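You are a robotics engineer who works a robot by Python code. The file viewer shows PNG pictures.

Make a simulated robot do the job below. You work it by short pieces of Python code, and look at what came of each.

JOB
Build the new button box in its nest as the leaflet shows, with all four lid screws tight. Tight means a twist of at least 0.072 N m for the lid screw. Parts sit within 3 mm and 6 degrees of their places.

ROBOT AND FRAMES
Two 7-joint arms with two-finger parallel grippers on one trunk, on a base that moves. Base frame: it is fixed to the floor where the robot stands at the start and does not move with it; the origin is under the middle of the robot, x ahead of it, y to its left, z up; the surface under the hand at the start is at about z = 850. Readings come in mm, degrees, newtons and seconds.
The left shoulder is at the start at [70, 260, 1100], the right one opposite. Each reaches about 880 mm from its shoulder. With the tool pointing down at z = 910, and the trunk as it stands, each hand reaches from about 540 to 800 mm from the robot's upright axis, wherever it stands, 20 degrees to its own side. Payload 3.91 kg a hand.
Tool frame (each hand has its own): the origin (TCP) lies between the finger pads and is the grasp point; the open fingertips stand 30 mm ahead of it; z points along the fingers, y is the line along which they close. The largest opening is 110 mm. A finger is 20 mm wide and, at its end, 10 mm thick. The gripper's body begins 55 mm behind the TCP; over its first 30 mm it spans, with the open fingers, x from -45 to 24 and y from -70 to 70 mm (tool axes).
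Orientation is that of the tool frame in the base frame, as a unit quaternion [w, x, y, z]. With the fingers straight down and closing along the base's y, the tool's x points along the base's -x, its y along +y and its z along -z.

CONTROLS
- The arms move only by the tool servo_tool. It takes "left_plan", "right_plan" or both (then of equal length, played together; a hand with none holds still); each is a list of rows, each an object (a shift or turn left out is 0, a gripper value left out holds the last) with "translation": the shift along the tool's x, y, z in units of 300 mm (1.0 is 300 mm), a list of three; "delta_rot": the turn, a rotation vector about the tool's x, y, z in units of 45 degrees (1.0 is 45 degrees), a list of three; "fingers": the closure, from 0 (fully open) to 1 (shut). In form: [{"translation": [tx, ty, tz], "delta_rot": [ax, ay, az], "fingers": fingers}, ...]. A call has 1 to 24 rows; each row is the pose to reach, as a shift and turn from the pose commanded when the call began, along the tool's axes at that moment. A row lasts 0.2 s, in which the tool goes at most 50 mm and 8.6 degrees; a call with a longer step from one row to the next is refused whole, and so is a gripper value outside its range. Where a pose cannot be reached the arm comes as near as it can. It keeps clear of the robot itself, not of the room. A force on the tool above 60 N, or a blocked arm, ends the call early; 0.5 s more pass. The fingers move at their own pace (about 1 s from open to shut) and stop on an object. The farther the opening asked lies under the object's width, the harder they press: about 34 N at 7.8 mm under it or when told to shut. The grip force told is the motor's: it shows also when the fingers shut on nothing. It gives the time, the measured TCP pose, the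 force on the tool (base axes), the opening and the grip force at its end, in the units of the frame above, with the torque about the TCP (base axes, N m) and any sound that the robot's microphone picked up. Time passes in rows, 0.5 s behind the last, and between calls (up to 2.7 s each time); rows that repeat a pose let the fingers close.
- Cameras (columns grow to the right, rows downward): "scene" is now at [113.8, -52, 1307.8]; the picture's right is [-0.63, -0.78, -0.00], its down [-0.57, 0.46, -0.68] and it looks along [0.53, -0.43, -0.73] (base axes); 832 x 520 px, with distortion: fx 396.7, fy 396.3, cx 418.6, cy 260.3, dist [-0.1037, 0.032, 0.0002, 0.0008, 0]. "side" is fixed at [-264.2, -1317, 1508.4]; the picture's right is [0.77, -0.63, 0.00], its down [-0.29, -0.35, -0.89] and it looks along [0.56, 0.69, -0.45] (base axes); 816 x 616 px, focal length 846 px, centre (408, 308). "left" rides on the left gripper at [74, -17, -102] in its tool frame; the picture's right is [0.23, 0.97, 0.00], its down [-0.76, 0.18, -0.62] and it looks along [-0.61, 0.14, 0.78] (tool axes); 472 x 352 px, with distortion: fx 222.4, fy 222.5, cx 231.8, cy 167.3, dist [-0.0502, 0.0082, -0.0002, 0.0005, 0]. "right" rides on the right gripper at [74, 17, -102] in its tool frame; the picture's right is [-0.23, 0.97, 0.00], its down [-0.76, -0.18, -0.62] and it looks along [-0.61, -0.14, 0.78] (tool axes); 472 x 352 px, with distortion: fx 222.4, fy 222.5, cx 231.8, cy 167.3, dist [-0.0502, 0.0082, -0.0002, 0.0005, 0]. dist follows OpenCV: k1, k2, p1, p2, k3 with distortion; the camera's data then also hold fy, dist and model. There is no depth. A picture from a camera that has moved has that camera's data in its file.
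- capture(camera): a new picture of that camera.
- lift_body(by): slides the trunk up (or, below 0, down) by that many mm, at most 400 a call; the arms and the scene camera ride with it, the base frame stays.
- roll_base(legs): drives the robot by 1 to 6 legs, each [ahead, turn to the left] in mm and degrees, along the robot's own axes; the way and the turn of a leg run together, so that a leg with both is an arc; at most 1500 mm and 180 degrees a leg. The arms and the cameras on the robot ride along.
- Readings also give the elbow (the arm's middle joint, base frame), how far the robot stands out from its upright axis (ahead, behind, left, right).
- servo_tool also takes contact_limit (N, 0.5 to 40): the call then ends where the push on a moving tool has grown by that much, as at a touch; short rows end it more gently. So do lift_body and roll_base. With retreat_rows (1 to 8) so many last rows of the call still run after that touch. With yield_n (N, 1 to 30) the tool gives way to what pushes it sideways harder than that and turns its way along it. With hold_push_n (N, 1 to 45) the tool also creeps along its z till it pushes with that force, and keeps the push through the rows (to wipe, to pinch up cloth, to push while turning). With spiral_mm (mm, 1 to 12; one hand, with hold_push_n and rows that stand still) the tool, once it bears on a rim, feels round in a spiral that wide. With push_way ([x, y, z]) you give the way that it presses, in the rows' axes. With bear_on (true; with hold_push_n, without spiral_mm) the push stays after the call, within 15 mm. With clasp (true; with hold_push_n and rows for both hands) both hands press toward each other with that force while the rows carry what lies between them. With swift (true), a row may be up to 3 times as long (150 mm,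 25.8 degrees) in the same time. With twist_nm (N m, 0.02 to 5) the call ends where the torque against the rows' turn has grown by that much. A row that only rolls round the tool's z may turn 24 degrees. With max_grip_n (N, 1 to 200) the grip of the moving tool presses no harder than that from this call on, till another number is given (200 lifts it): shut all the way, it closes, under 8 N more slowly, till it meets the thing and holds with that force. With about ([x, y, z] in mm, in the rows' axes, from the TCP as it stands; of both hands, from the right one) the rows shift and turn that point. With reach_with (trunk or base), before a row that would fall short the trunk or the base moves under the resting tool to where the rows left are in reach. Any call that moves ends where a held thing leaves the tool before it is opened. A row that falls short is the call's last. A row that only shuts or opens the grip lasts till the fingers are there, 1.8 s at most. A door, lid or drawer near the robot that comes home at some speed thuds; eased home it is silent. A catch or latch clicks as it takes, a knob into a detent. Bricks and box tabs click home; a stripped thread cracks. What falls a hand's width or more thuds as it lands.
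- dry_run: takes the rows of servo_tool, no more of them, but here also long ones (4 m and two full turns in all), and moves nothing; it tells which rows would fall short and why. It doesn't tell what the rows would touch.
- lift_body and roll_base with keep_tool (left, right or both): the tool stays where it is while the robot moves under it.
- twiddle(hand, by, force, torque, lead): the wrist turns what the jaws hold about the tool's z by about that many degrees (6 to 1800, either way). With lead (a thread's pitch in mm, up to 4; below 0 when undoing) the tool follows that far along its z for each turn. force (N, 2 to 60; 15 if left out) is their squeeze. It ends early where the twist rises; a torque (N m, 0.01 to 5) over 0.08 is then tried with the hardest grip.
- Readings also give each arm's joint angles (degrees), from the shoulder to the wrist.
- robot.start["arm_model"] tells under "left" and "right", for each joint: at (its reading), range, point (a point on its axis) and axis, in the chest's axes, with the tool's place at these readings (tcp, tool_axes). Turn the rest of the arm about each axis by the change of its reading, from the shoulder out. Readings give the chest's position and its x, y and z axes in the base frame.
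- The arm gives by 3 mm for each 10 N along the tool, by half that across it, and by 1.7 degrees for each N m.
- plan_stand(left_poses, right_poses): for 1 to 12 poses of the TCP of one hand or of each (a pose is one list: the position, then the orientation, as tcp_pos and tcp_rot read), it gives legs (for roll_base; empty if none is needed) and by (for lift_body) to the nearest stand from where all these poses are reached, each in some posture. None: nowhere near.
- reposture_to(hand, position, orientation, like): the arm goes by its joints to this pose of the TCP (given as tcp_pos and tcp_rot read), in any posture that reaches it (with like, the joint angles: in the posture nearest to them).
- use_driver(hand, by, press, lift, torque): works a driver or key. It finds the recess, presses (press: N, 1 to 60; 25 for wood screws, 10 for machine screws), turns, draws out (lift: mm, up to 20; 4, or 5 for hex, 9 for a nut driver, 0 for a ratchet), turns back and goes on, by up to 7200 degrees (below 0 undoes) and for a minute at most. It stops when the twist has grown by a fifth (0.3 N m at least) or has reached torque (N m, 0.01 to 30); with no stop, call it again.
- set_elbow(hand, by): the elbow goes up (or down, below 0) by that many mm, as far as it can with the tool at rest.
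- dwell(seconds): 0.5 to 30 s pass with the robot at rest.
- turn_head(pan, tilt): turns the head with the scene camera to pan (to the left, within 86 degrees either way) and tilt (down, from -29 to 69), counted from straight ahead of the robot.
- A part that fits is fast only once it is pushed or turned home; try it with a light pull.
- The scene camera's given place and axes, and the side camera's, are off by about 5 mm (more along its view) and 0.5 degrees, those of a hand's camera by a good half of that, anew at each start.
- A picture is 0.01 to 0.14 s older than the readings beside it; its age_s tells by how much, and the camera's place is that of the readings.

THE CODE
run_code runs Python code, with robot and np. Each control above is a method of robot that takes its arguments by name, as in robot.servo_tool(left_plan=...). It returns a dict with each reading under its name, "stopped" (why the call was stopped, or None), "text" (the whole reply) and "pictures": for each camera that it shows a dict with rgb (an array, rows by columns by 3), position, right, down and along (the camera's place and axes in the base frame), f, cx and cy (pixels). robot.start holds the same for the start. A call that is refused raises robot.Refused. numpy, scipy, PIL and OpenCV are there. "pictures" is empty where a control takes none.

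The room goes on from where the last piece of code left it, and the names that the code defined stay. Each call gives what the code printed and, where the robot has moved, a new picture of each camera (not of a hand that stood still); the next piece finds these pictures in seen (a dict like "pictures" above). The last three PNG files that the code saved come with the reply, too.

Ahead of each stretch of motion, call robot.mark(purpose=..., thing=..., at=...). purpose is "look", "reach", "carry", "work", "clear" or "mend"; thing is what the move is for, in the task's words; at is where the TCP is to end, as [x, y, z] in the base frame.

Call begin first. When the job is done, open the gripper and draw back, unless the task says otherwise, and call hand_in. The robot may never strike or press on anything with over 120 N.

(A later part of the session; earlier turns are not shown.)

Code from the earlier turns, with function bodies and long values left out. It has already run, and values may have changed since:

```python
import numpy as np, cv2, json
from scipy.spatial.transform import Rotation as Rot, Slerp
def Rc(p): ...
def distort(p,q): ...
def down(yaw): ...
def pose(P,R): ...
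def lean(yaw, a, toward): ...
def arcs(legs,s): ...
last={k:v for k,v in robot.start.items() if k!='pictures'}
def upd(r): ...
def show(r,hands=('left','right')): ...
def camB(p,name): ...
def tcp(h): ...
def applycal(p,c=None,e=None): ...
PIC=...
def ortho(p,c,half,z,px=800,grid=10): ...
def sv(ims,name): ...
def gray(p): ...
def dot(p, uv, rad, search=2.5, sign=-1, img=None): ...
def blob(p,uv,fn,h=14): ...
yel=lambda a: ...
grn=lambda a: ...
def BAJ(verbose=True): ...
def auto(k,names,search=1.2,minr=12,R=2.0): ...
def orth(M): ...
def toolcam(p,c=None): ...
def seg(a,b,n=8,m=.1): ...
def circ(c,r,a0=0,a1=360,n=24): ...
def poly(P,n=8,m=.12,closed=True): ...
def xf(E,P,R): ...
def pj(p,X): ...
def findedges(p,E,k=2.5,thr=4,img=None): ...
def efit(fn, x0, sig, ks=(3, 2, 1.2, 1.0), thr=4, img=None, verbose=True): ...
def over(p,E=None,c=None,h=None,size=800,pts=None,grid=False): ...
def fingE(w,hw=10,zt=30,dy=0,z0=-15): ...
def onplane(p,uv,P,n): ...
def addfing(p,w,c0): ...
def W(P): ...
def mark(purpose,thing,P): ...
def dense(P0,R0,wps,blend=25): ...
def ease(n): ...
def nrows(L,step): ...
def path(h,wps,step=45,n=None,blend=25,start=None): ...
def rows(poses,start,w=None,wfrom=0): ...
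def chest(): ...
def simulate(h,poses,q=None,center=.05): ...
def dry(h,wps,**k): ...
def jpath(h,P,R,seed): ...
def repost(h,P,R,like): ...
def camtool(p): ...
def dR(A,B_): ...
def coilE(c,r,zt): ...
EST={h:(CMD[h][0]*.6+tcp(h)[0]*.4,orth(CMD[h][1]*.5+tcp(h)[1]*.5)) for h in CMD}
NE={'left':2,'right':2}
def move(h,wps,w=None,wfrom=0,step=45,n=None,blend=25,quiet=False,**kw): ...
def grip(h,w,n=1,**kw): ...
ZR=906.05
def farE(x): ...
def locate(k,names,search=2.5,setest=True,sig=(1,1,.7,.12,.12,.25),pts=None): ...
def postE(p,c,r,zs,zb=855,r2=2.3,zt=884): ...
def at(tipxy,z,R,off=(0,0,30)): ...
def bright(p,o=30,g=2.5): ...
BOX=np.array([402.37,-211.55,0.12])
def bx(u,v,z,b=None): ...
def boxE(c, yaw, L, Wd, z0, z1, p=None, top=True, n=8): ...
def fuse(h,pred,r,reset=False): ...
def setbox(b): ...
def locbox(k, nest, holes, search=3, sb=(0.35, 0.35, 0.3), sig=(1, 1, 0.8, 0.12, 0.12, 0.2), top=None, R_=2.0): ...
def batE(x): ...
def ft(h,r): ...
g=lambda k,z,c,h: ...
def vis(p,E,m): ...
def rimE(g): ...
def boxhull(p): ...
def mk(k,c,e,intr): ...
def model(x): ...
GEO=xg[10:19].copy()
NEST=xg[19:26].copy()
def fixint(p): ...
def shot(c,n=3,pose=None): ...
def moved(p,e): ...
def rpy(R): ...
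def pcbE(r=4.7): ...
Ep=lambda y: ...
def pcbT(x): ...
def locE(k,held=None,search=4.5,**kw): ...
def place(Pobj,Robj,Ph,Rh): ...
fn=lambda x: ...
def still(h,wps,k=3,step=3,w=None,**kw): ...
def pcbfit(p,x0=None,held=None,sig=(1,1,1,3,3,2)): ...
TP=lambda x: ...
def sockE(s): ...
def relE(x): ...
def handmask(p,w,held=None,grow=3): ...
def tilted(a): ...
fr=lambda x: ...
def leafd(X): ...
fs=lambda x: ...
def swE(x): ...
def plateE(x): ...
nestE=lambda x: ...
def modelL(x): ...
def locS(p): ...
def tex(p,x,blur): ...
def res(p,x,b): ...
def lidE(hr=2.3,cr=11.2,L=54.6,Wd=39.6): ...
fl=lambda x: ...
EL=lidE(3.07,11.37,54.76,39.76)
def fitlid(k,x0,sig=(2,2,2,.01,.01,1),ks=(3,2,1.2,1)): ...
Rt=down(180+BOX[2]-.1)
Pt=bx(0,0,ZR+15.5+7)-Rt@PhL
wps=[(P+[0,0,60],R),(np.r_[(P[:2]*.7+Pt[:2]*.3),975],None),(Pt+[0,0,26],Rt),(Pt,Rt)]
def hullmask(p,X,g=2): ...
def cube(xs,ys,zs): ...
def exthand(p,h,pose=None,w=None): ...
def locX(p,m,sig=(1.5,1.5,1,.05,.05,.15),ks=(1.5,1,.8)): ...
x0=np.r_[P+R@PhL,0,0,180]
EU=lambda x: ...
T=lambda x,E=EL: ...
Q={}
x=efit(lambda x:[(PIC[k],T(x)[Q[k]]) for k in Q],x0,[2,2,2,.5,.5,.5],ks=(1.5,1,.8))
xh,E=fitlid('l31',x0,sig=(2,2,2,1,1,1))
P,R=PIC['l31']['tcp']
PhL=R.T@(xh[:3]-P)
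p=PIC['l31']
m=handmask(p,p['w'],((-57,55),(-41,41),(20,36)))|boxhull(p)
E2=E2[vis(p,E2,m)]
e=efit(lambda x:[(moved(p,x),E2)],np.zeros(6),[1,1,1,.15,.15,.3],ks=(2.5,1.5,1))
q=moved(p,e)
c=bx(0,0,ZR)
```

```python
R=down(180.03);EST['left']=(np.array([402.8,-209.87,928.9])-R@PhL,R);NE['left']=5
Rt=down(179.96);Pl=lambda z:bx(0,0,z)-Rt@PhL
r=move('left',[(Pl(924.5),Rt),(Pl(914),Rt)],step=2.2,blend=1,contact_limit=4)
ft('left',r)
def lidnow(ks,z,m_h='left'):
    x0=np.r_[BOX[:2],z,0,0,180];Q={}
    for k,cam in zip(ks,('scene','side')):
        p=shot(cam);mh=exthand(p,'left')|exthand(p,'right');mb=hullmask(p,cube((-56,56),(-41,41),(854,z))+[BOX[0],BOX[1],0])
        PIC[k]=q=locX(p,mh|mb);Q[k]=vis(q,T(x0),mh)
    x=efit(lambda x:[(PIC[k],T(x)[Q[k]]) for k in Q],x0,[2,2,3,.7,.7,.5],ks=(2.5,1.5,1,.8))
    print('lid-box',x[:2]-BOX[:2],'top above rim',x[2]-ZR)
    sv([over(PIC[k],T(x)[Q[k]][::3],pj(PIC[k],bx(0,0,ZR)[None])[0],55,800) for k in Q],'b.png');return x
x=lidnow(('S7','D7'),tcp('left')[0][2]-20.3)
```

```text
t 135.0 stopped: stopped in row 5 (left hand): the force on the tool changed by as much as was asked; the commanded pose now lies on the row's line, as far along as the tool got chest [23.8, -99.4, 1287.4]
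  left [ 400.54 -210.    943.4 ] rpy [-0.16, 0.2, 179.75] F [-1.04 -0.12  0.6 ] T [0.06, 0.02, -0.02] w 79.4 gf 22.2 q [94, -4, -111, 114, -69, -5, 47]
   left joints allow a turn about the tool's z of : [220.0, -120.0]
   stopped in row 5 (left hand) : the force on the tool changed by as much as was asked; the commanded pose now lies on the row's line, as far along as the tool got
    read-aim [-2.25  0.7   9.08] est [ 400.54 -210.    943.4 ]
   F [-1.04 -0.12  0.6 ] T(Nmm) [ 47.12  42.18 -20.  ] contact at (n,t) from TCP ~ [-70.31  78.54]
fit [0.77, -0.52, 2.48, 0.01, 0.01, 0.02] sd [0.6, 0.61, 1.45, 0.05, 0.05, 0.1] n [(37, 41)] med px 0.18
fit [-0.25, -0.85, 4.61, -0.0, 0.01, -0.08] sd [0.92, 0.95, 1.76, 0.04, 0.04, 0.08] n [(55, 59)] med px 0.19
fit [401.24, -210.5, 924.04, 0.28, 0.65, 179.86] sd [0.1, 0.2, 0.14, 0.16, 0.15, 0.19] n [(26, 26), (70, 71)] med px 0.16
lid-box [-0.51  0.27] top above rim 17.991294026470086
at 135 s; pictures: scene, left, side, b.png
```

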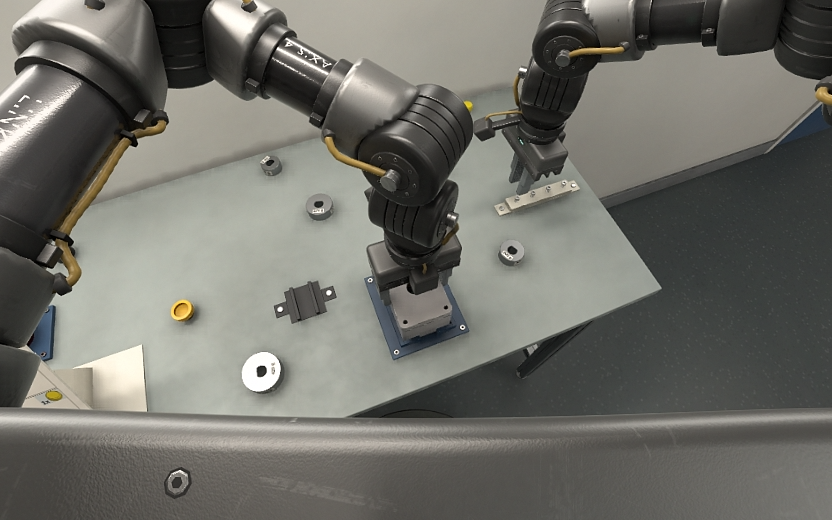

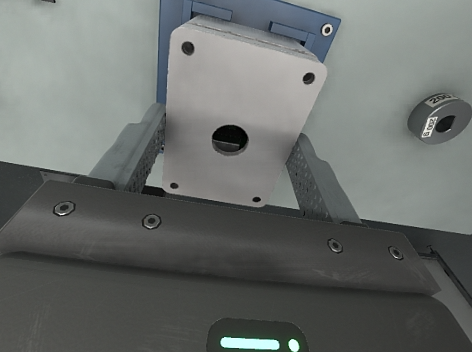

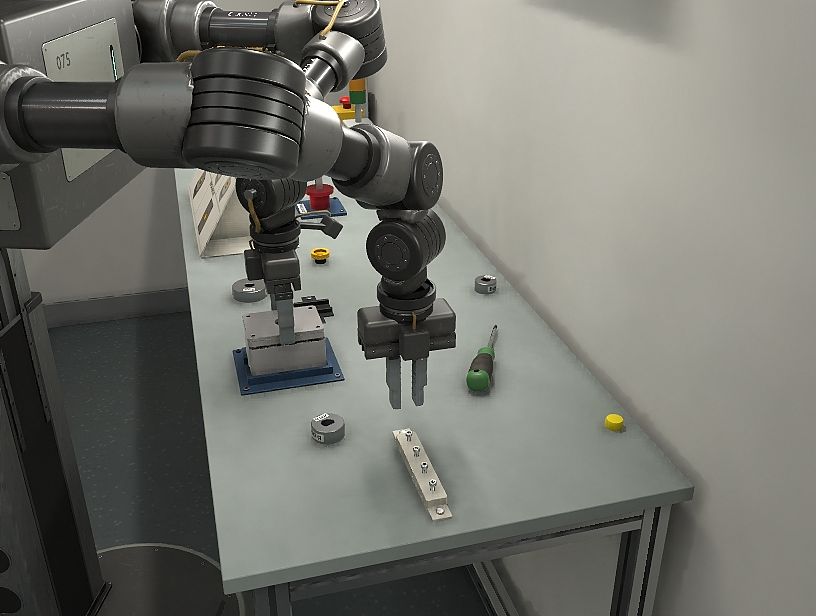

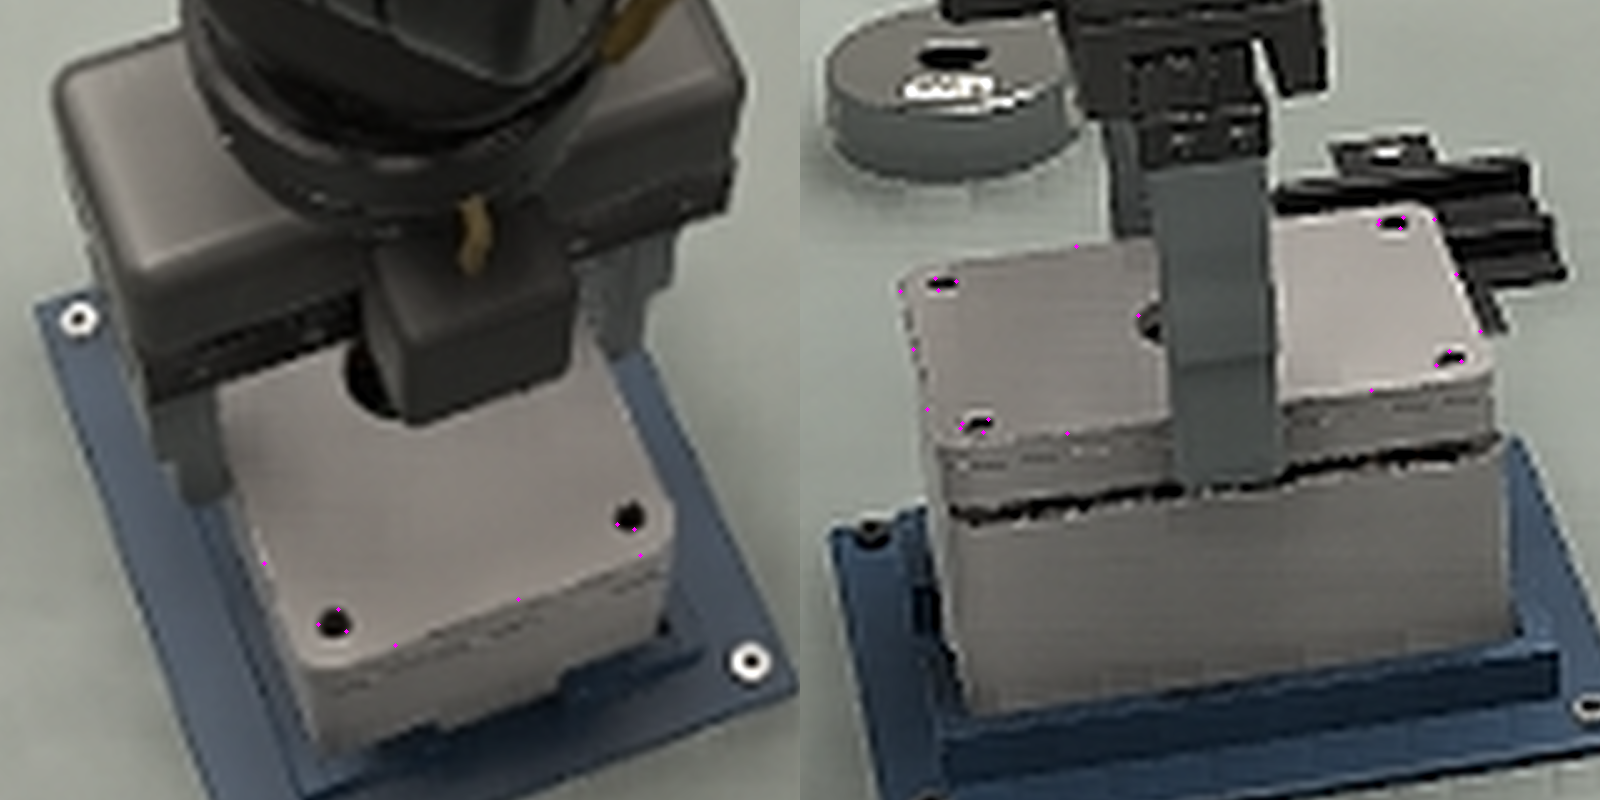

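```python
def wallview(p,o,u,v,ur,vr,s=10):
    j,i=np.meshgrid(np.arange(int((ur[1]-ur[0])*s)),np.arange(int((vr[1]-vr[0])*s)))
    X=np.array(o,float)+(ur[0]+(j[...,None]+.5)/s)*np.array(u,float)+(vr[1]-(i[...,None]+.5)/s)*np.array(v,float)
    Y=(X-p['position'])@Rc(p);uv=distort(p,Y[...,:2]/Y[...,2:]).astype(np.float32)
    im=cv2.remap(np.asarray(p['rgb']),uv[...,0],uv[...,1],cv2.INTER_CUBIC)
    for a in np.arange(np.ceil(vr[0]/5)*5,vr[1],5):
        y=int((vr[1]-a)*s);cv2.line(im,(0,y),(12,y),(255,0,255));cv2.putText(im,f'{a:.0f}',(14,y+4),0,.4,(255,0,255),1)
        for b in np.arange(np.ceil(ur[0]/5)*5,ur[1],5): cv2.circle(im,(int((b-ur[0])*s),y),1,(255,0,255),-1)
    for b in np.arange(np.ceil(ur[0]/10)*10,ur[1],10): cv2.putText(im,f'{b:.0f}',(int((b-ur[0])*s)-10,10),0,.4,(255,0,255),1)
    return im
sv([np.vstack([wallview(PIC[k],bx(0,-40,ZR),[1,0,0],[0,0,1],(-65,65),(-10,30)) for k in('D6','D7')])],'b.png')
sv([np.vstack([wallview(PIC[k],bx(-55,0,ZR),[0,-1,0],[0,0,1],(-50,50),(-10,30)) for k in('S6','S7')])],'c.png');print(GEO)
```

```text
[46.32 31.21  2.38 39.06 24.57 52.05 54.83 37.11 39.97]
at 135 s; pictures: b.png, c.png
```

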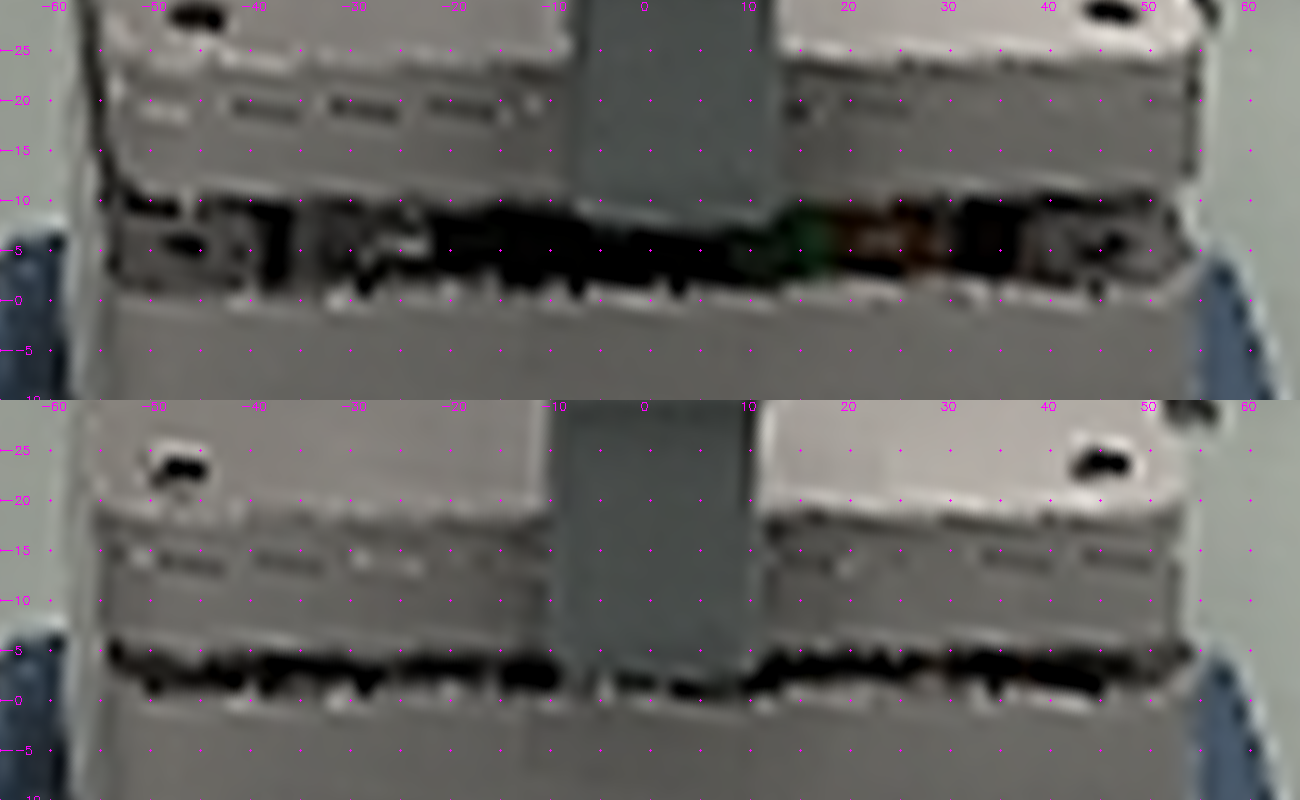

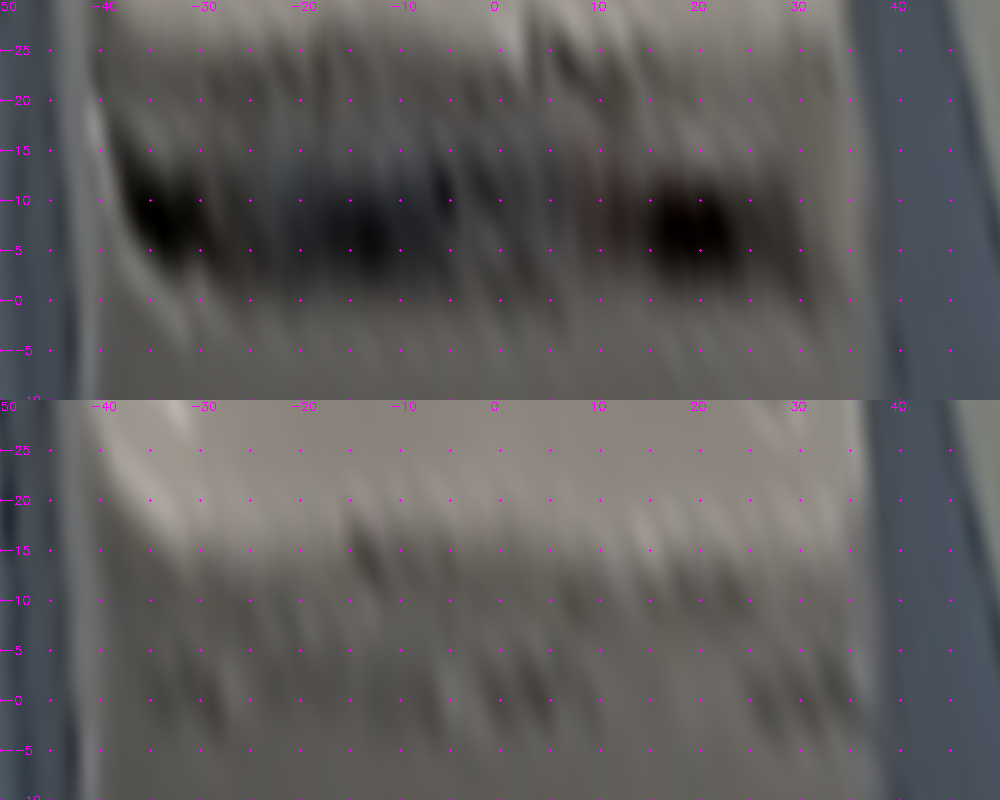

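```python
R=down(179.9);EST['left']=(np.array([BOX[0]-1.0,BOX[1]+.3,924.0])-R@PhL,R)
Rt=lean(179.96,0.3,180)
Pl=lambda z:bx(0,0,z)-Rt@PhL
r=still('left',[(Pl(923.2),Rt),(Pl(919.0),Rt)],k=2,step=1.2)
x=lidnow(('S8','D8'),tcp('left')[0][2]-20.3)
sv([np.vstack([wallview(PIC['D8'],bx(0,-40,ZR),[1,0,0],[0,0,1],(-65,65),(-10,30)),wallview(PIC['S8'],bx(-55,0,ZR),[0,-1,0],[0,0,1],(-65,65),(-10,30))])],'c.png')
```

```text
t 136.6 stopped: None chest [23.7, -99.3, 1286.5]
  left [ 401.83 -210.96  941.8 ] rpy [-0.35, 1.1, 179.74] F [-0.25 -0.43  7.8 ] T [0.08, -0.28, 0.02] w 79.4 gf 22.6 q [93, -5, -112, 113, -70, -6, 48]
   left_mean force : [-0.22, 0.62, 8.46]
   right_mean force : [-0.19, 0.06, 0.84]
   left joints allow a turn about the tool's z of : [220.0, -120.0]
   F [-0.45  0.48  8.46] T(Nmm) [ 184.62 -225.2    20.  ] contact at (n,t) from TCP ~ [26.62 21.82]
fit [0.64, -0.53, 2.72, 0.01, 0.01, 0.02] sd [0.59, 0.61, 1.45, 0.05, 0.05, 0.1] n [(36, 41)] med px 0.15
fit [-0.26, -0.87, 4.33, -0.01, 0.02, -0.06] sd [0.94, 0.96, 1.78, 0.04, 0.04, 0.09] n [(53, 59)] med px 0.19
fit [402.35, -210.98, 922.26, 0.41, 1.65, 179.72] sd [0.1, 0.22, 0.15, 0.17, 0.16, 0.19] n [(27, 28), (71, 74)] med px 0.23
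lid-box [ 0.6  -0.21] top above rim 16.2099355652565
at 137 s; pictures: scene, side, b.png, c.png
```

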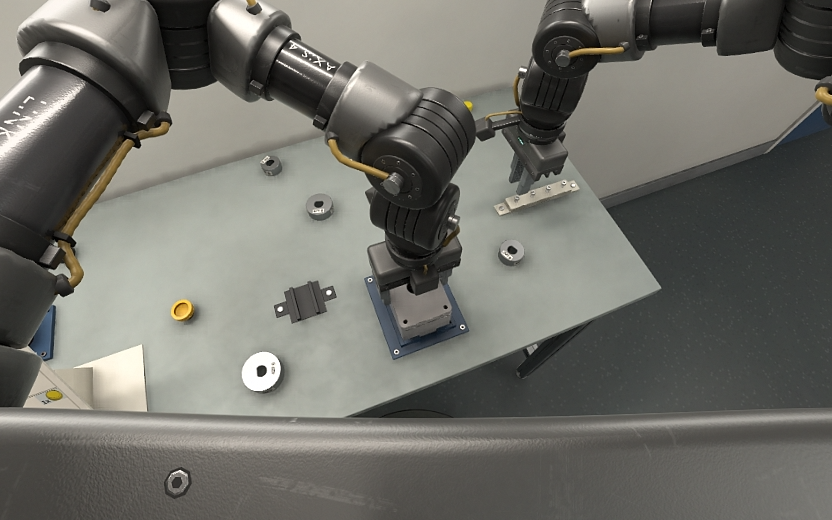

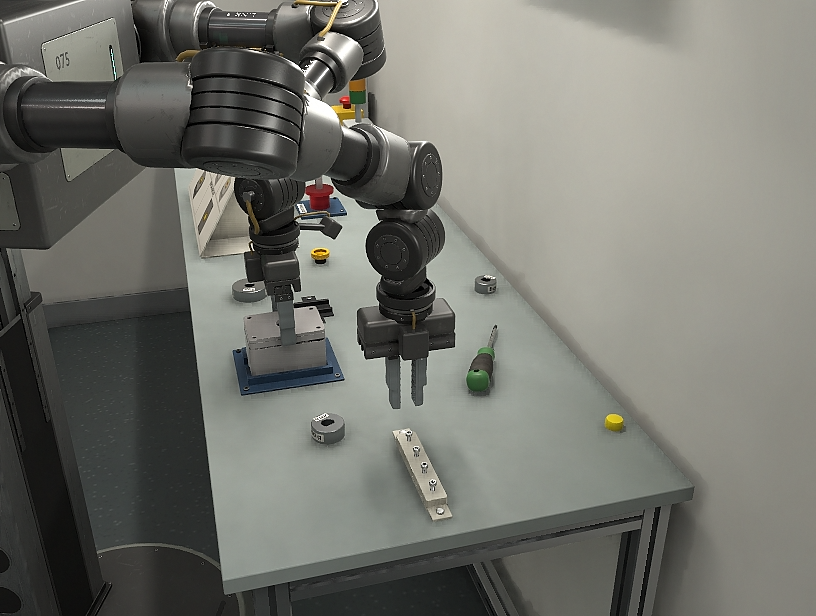

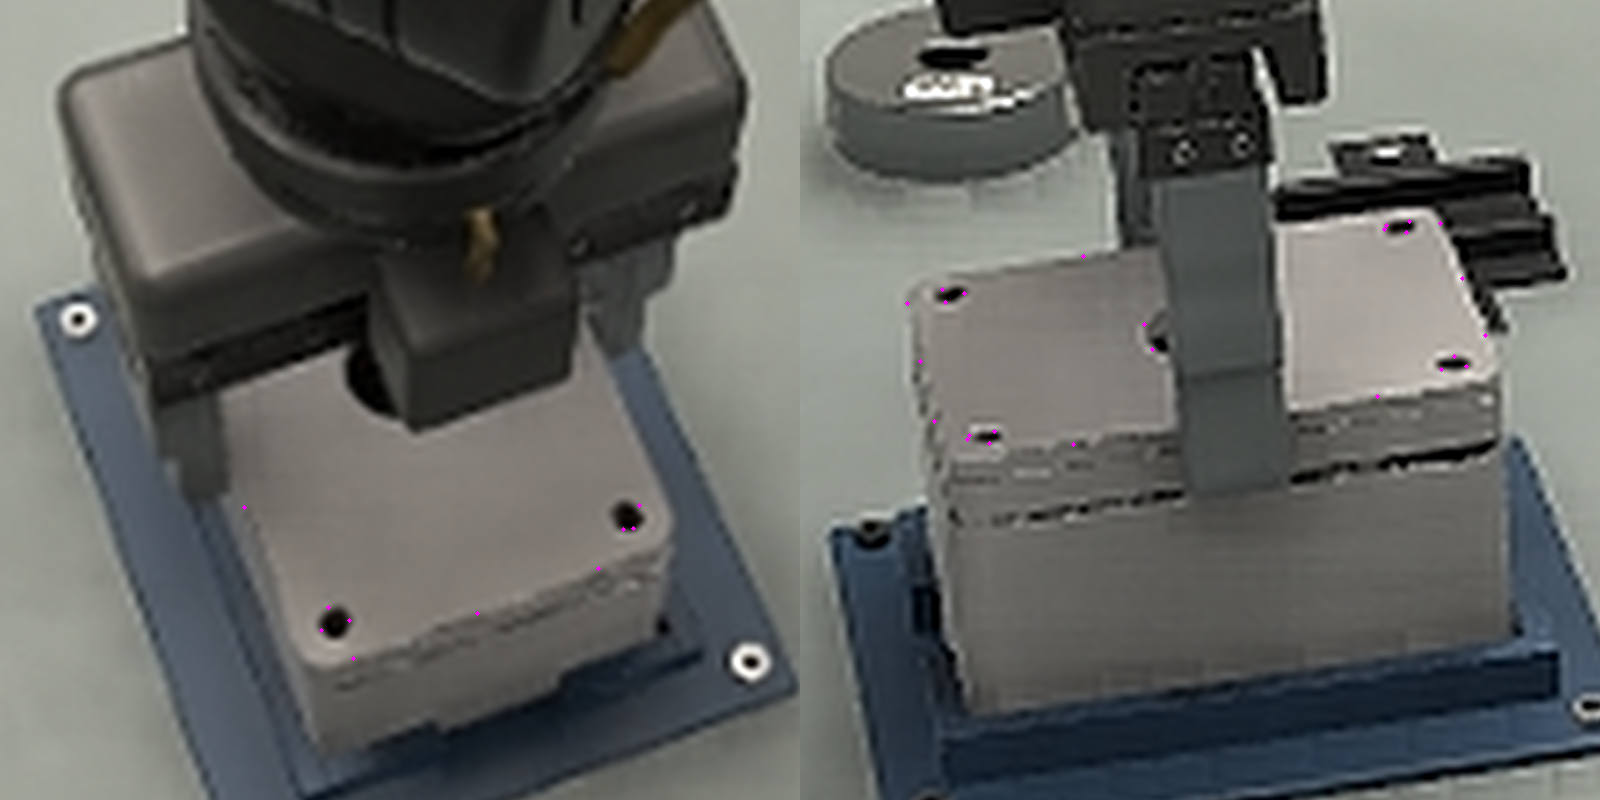

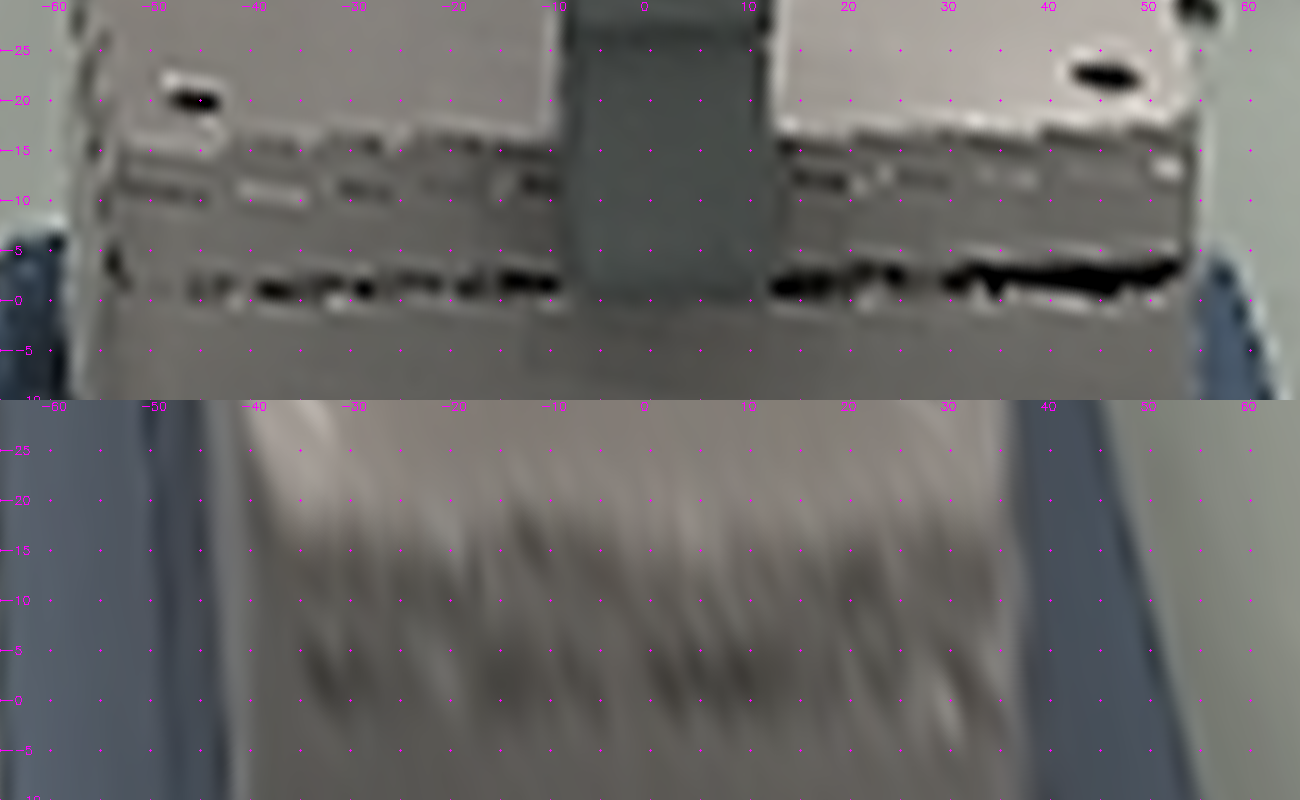

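```python
Rt=lean(180.05,0.55,0)
Pl=lambda z,du=0,dv=0:bx(du,dv,z)-Rt@PhL
mark('work','lid',Pl(918))
r=still('left',[(Pl(918.0,-.55),Rt)],k=2,step=.6)
x=lidnow(('S9','D9'),tcp('left')[0][2]-20.3)
sv([np.vstack([wallview(PIC['D9'],bx(0,-40,ZR),[1,0,0],[0,0,1],(-65,65),(-10,30)),wallview(PIC['S9'],bx(-55,0,ZR),[0,-1,0],[0,0,1],(-65,65),(-10,30))])],'c.png')
```

```text
t 139.1 stopped: None chest [23.8, -99.3, 1286.4]
  left [ 401.87 -211.06  941.6 ] rpy [-0.45, 0.49, 179.63] F [ 2.21 -0.57 11.9 ] T [0.07, -0.35, -0.02] w 79.4 gf 22.6 q [93, -5, -112, 113, -69, -6, 47]
   left_mean force : [1.58, -0.8, 11.14]
   right_mean force : [0.4, 0.4, -0.34]
   left joints allow a turn about the tool's z of : [220.0, -120.0]
   F [ 1.77 -0.11 11.14] T(Nmm) [ 203.24 -293.41  -20.  ] contact at (n,t) from TCP ~ [26.34 18.24]
fit [0.73, -0.59, 2.57, 0.01, 0.01, 0.03] sd [0.6, 0.61, 1.45, 0.05, 0.05, 0.11] n [(36, 41)] med px 0.17
fit [-0.27, -0.87, 4.41, -0.01, 0.02, -0.07] sd [0.94, 0.96, 1.78, 0.04, 0.04, 0.09] n [(53, 59)] med px 0.21
fit [402.26, -211.06, 922.27, 0.27, 1.74, 179.63] sd [0.09, 0.21, 0.14, 0.16, 0.16, 0.18] n [(30, 31), (72, 73)] med px 0.2
lid-box [ 0.5  -0.29] top above rim 16.224499305696668
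at 139 s; pictures: scene, side, b.png, c.png
```

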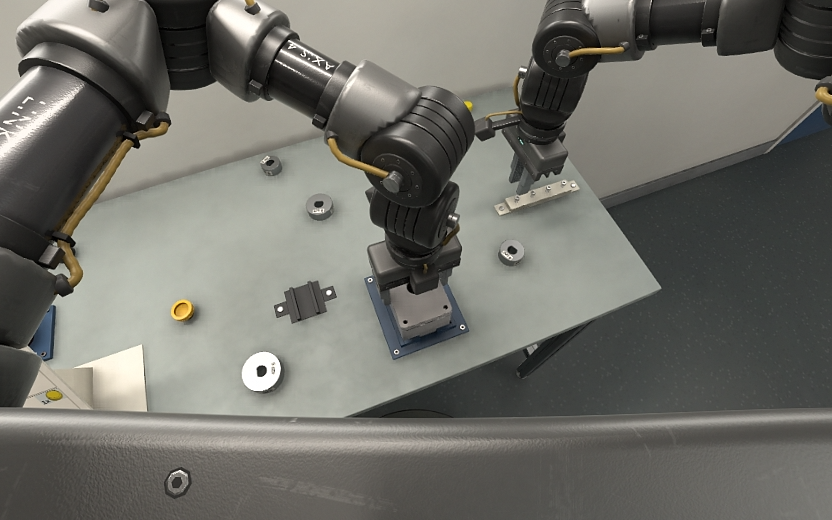

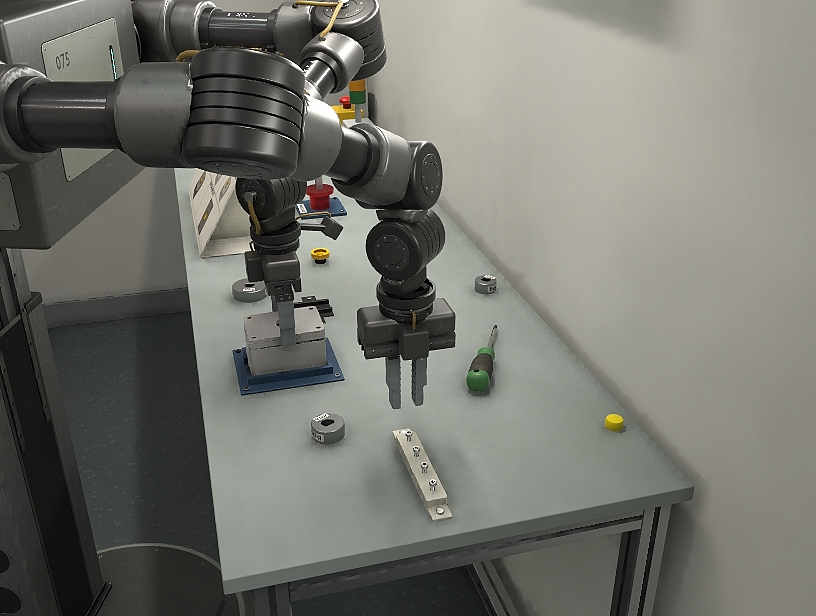

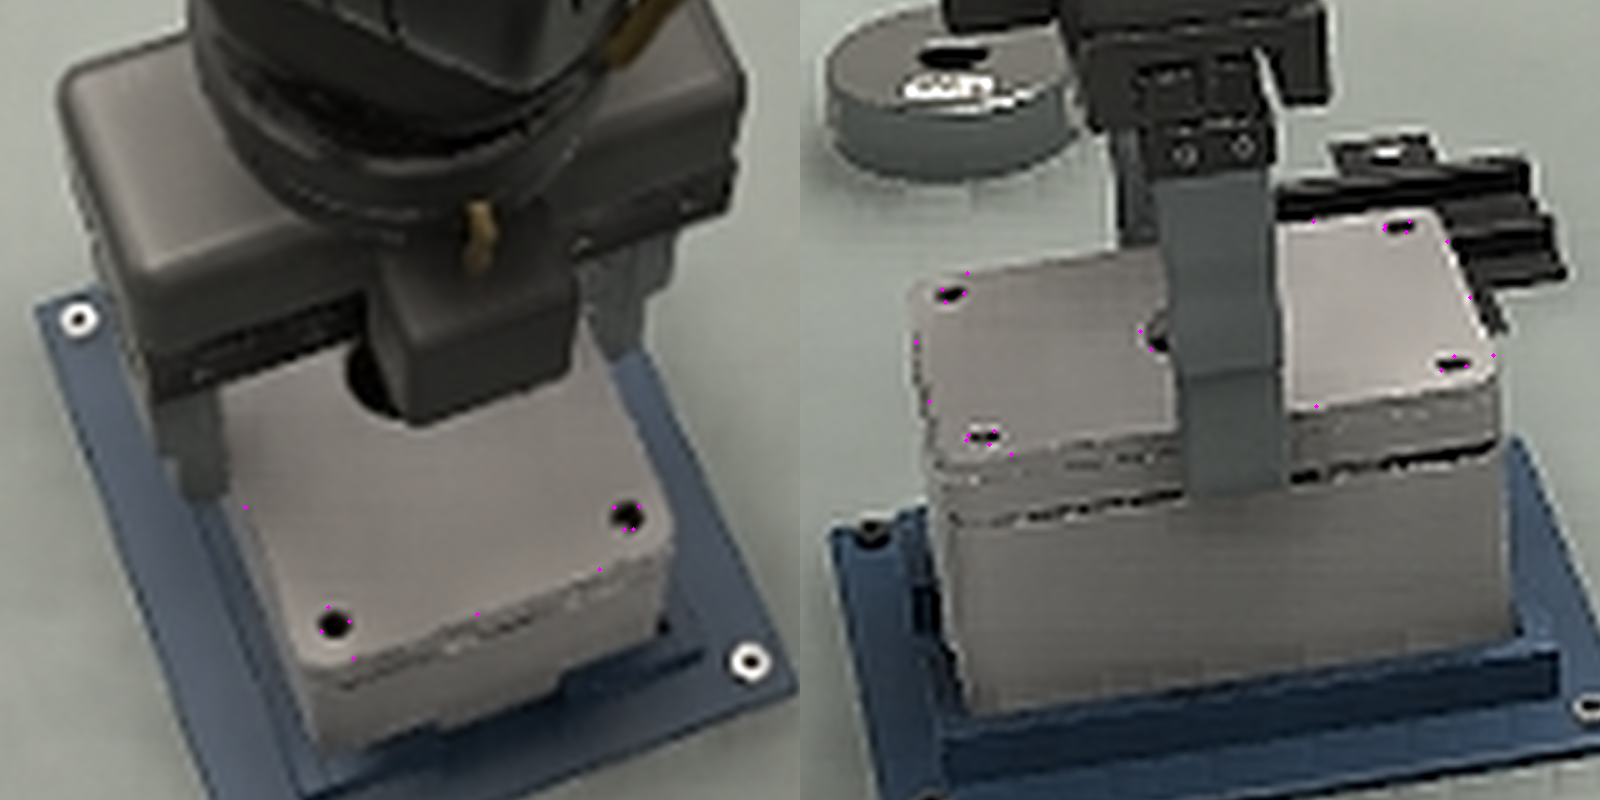

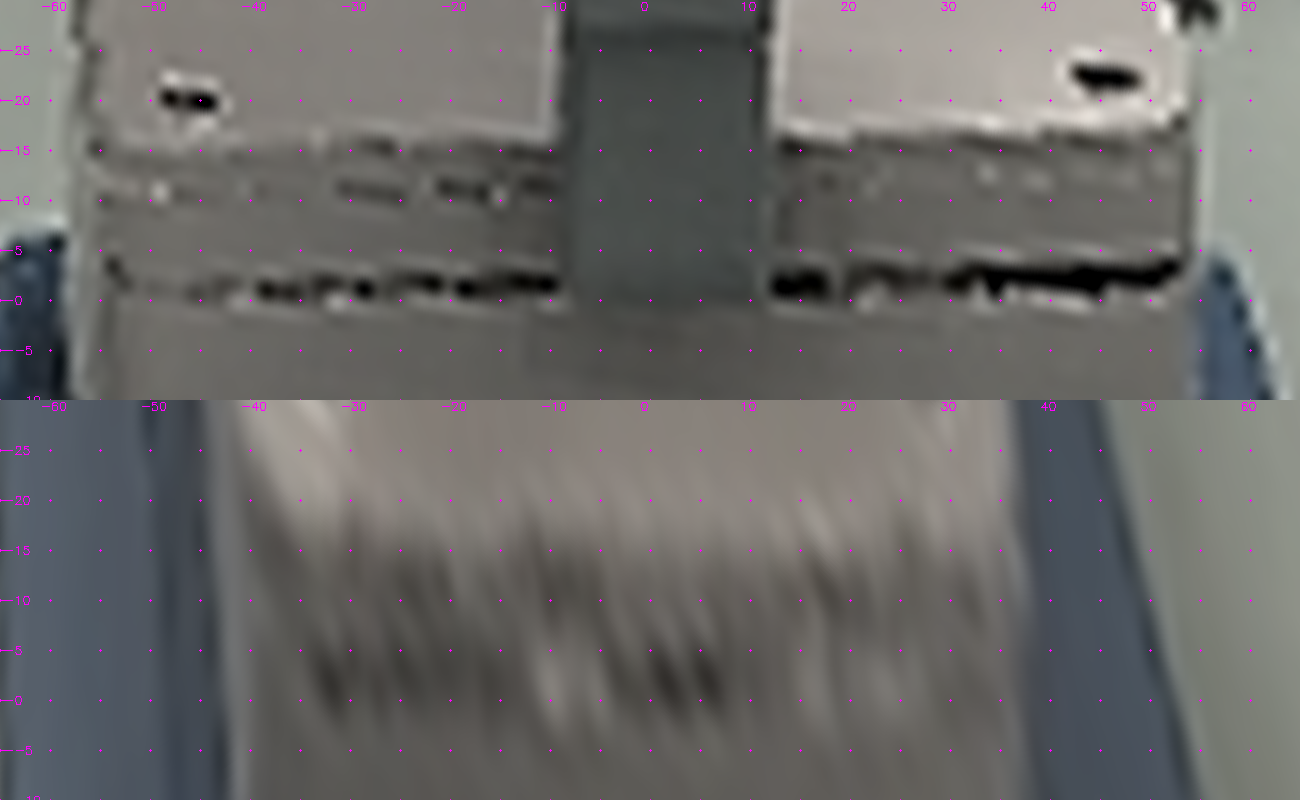

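```python
PIC['l32']=shot('left',5,tcp('left'))
p=PIC['l32'];m=handmask(p,p['w'],((-57,55),(-41,41),(20,36)))|boxhull(p);E2=nestE(NEST);E2=E2[vis(p,E2,m)]
e=efit(lambda x:[(moved(p,x),E2)],np.zeros(6),[1,1,1,.3,.3,.3],ks=(2.5,1.5,1));q=PIC['l32']=moved(p,e)
xh,E=fitlid('l32',x,sig=(2,2,2,1,1,1));print(xh[:2]-BOX[:2],xh[2]-ZR)
Eb=np.vstack([seg(bx(54.83,-34,ZR),bx(54.83,34,ZR),8),seg(bx(54.83,-34,ZR-52),bx(54.83,34,ZR-52),8)])
im=over(q,Eb,np.array([252,62]),95,1500)[300:1000]
im2=over(q,None,np.array([252,62]),95,1500)[300:1000]
sv([np.vstack([im,np.clip((im2.astype(float)-90)*2.6,0,255).astype(np.uint8)])],'a.png')
```

```text
fit [0.78, 0.13, 0.76, -0.03, -0.05, 0.4] sd [0.46, 0.51, 0.46, 0.26, 0.29, 0.26] n [(20, 20)] med px 0.11
fit [401.85, -210.87, 922.16, 0.04, 1.44, 180.06] sd [0.05, 0.05, 0.11, 0.2, 0.11, 0.06] n [(89, 89)] med px 0.2
[ 0.1 -0.1] 16.10643506059455
at 139 s; pictures: a.png
```

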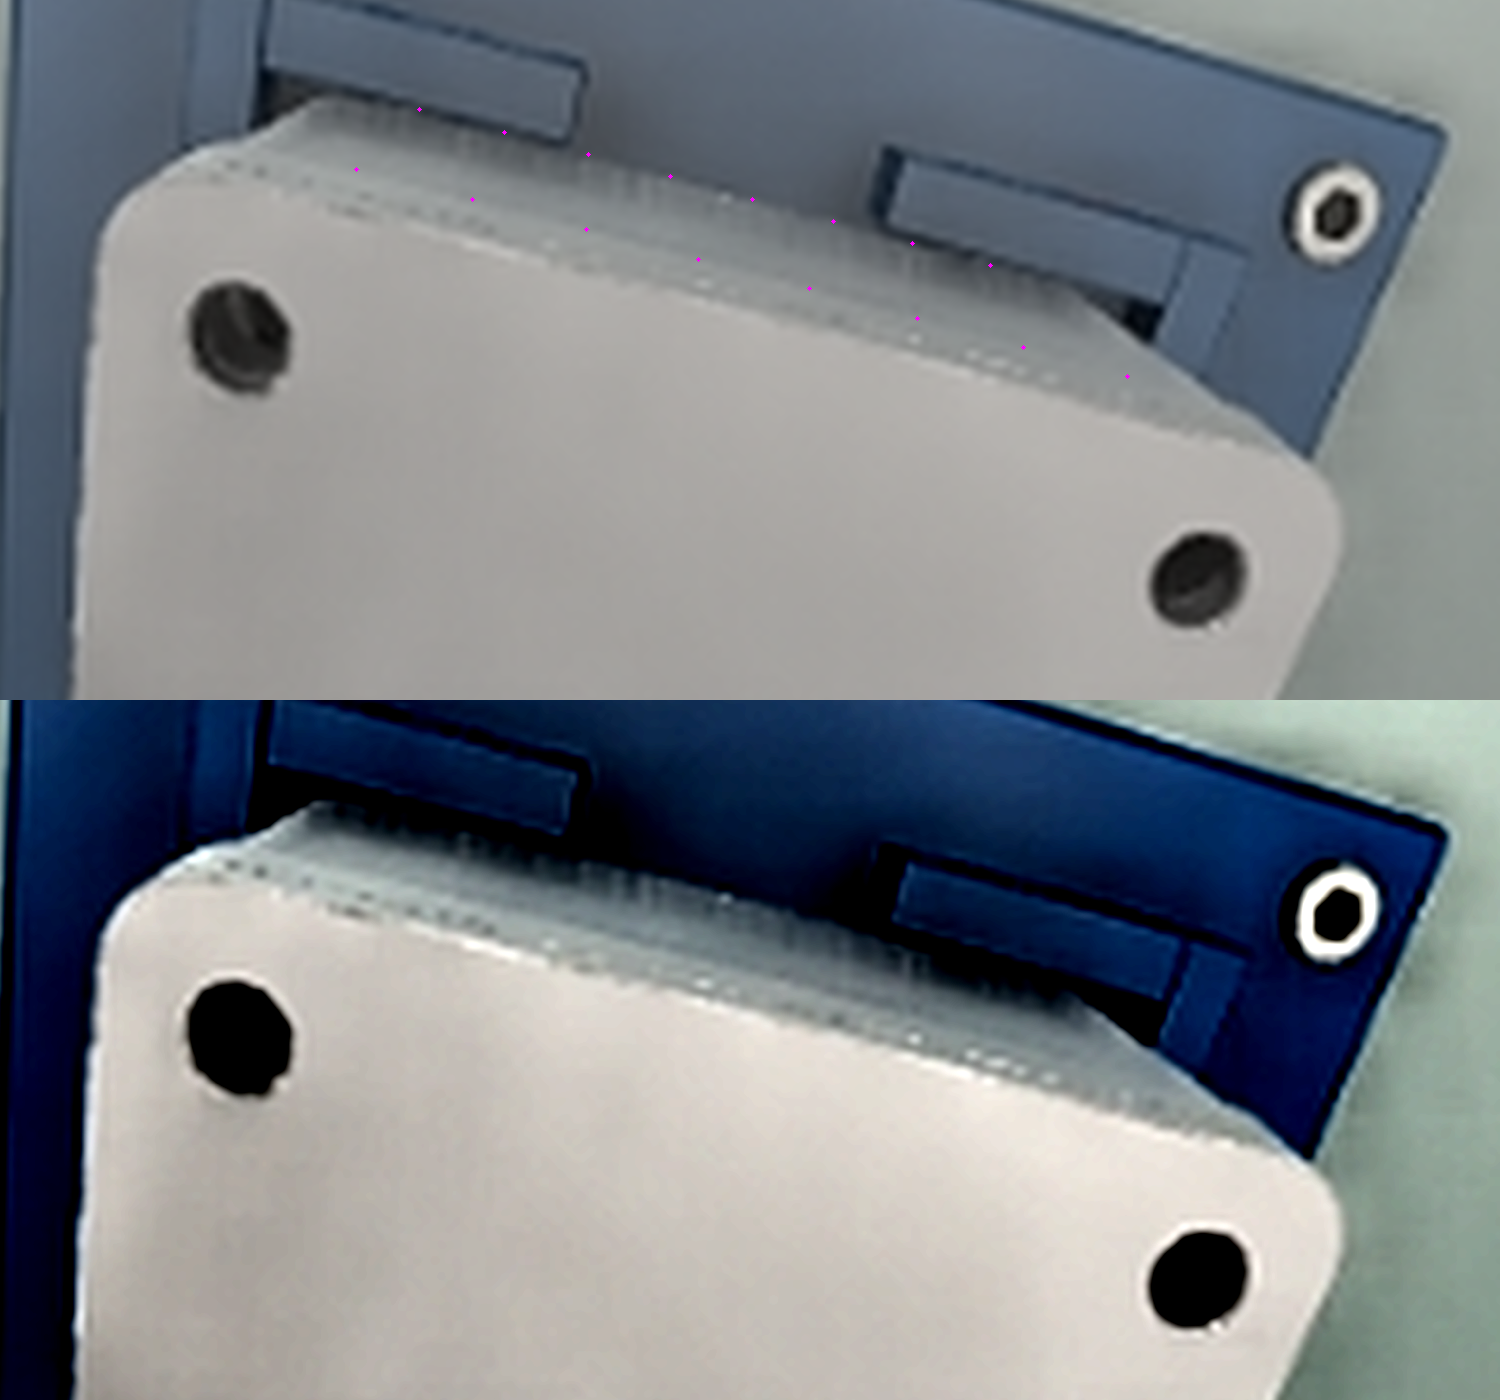

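```python
r=still('left',[(Pl(919.8,-2.3),Rt),(Pl(917.6,-2.3),Rt)],k=2,step=1)
x=lidnow(('S9','D9'),tcp('left')[0][2]-20.3)
sv([np.vstack([wallview(PIC['D9'],bx(0,-40,ZR),[1,0,0],[0,0,1],(-65,65),(-10,30)),wallview(PIC['S9'],bx(-55,0,ZR),[0,-1,0],[0,0,1],(-65,65),(-10,30))])],'c.png')
PIC['l33']=shot('left',3,tcp('left'));sv([over(PIC['l33'],None,np.array([252,62]),95,1500)[300:1000]],'a.png')
```

```text
t 140.8 stopped: None chest [25.4, -99.2, 1286.6]
  left [ 400.4  -210.93  940.2 ] rpy [-0.51, -0.34, 179.64] F [ 3.05 -0.75  7.1 ] T [0.27, 0.1, 0.0] w 79.4 gf 22.7 q [93, -4, -111, 113, -69, -5, 47]
   left_mean force : [2.5, -1.87, 6.09]
   right_mean force : [-0.09, 0.01, 0.14]
   left joints allow a turn about the tool's z of : [220.0, -120.0]
   F [ 3.04 -0.72  6.09] T(Nmm) [208.08 199.01   0.  ] contact at (n,t) from TCP ~ [-32.68  34.17]
fit [0.67, -0.65, 2.42, 0.01, 0.01, 0.04] sd [0.6, 0.62, 1.46, 0.05, 0.05, 0.11] n [(36, 40)] med px 0.15
fit [-0.24, -0.86, 4.58, -0.0, 0.01, -0.08] sd [0.92, 0.95, 1.77, 0.04, 0.04, 0.09] n [(55, 59)] med px 0.21
fit [400.94, -210.87, 921.22, 0.18, 0.63, 179.75] sd [0.1, 0.22, 0.14, 0.15, 0.15, 0.18] n [(25, 25), (69, 72)] med px 0.15
lid-box [-0.81 -0.1 ] top above rim 15.165963570930785
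at 141 s; pictures: scene, side, b.png, c.png, a.png
```

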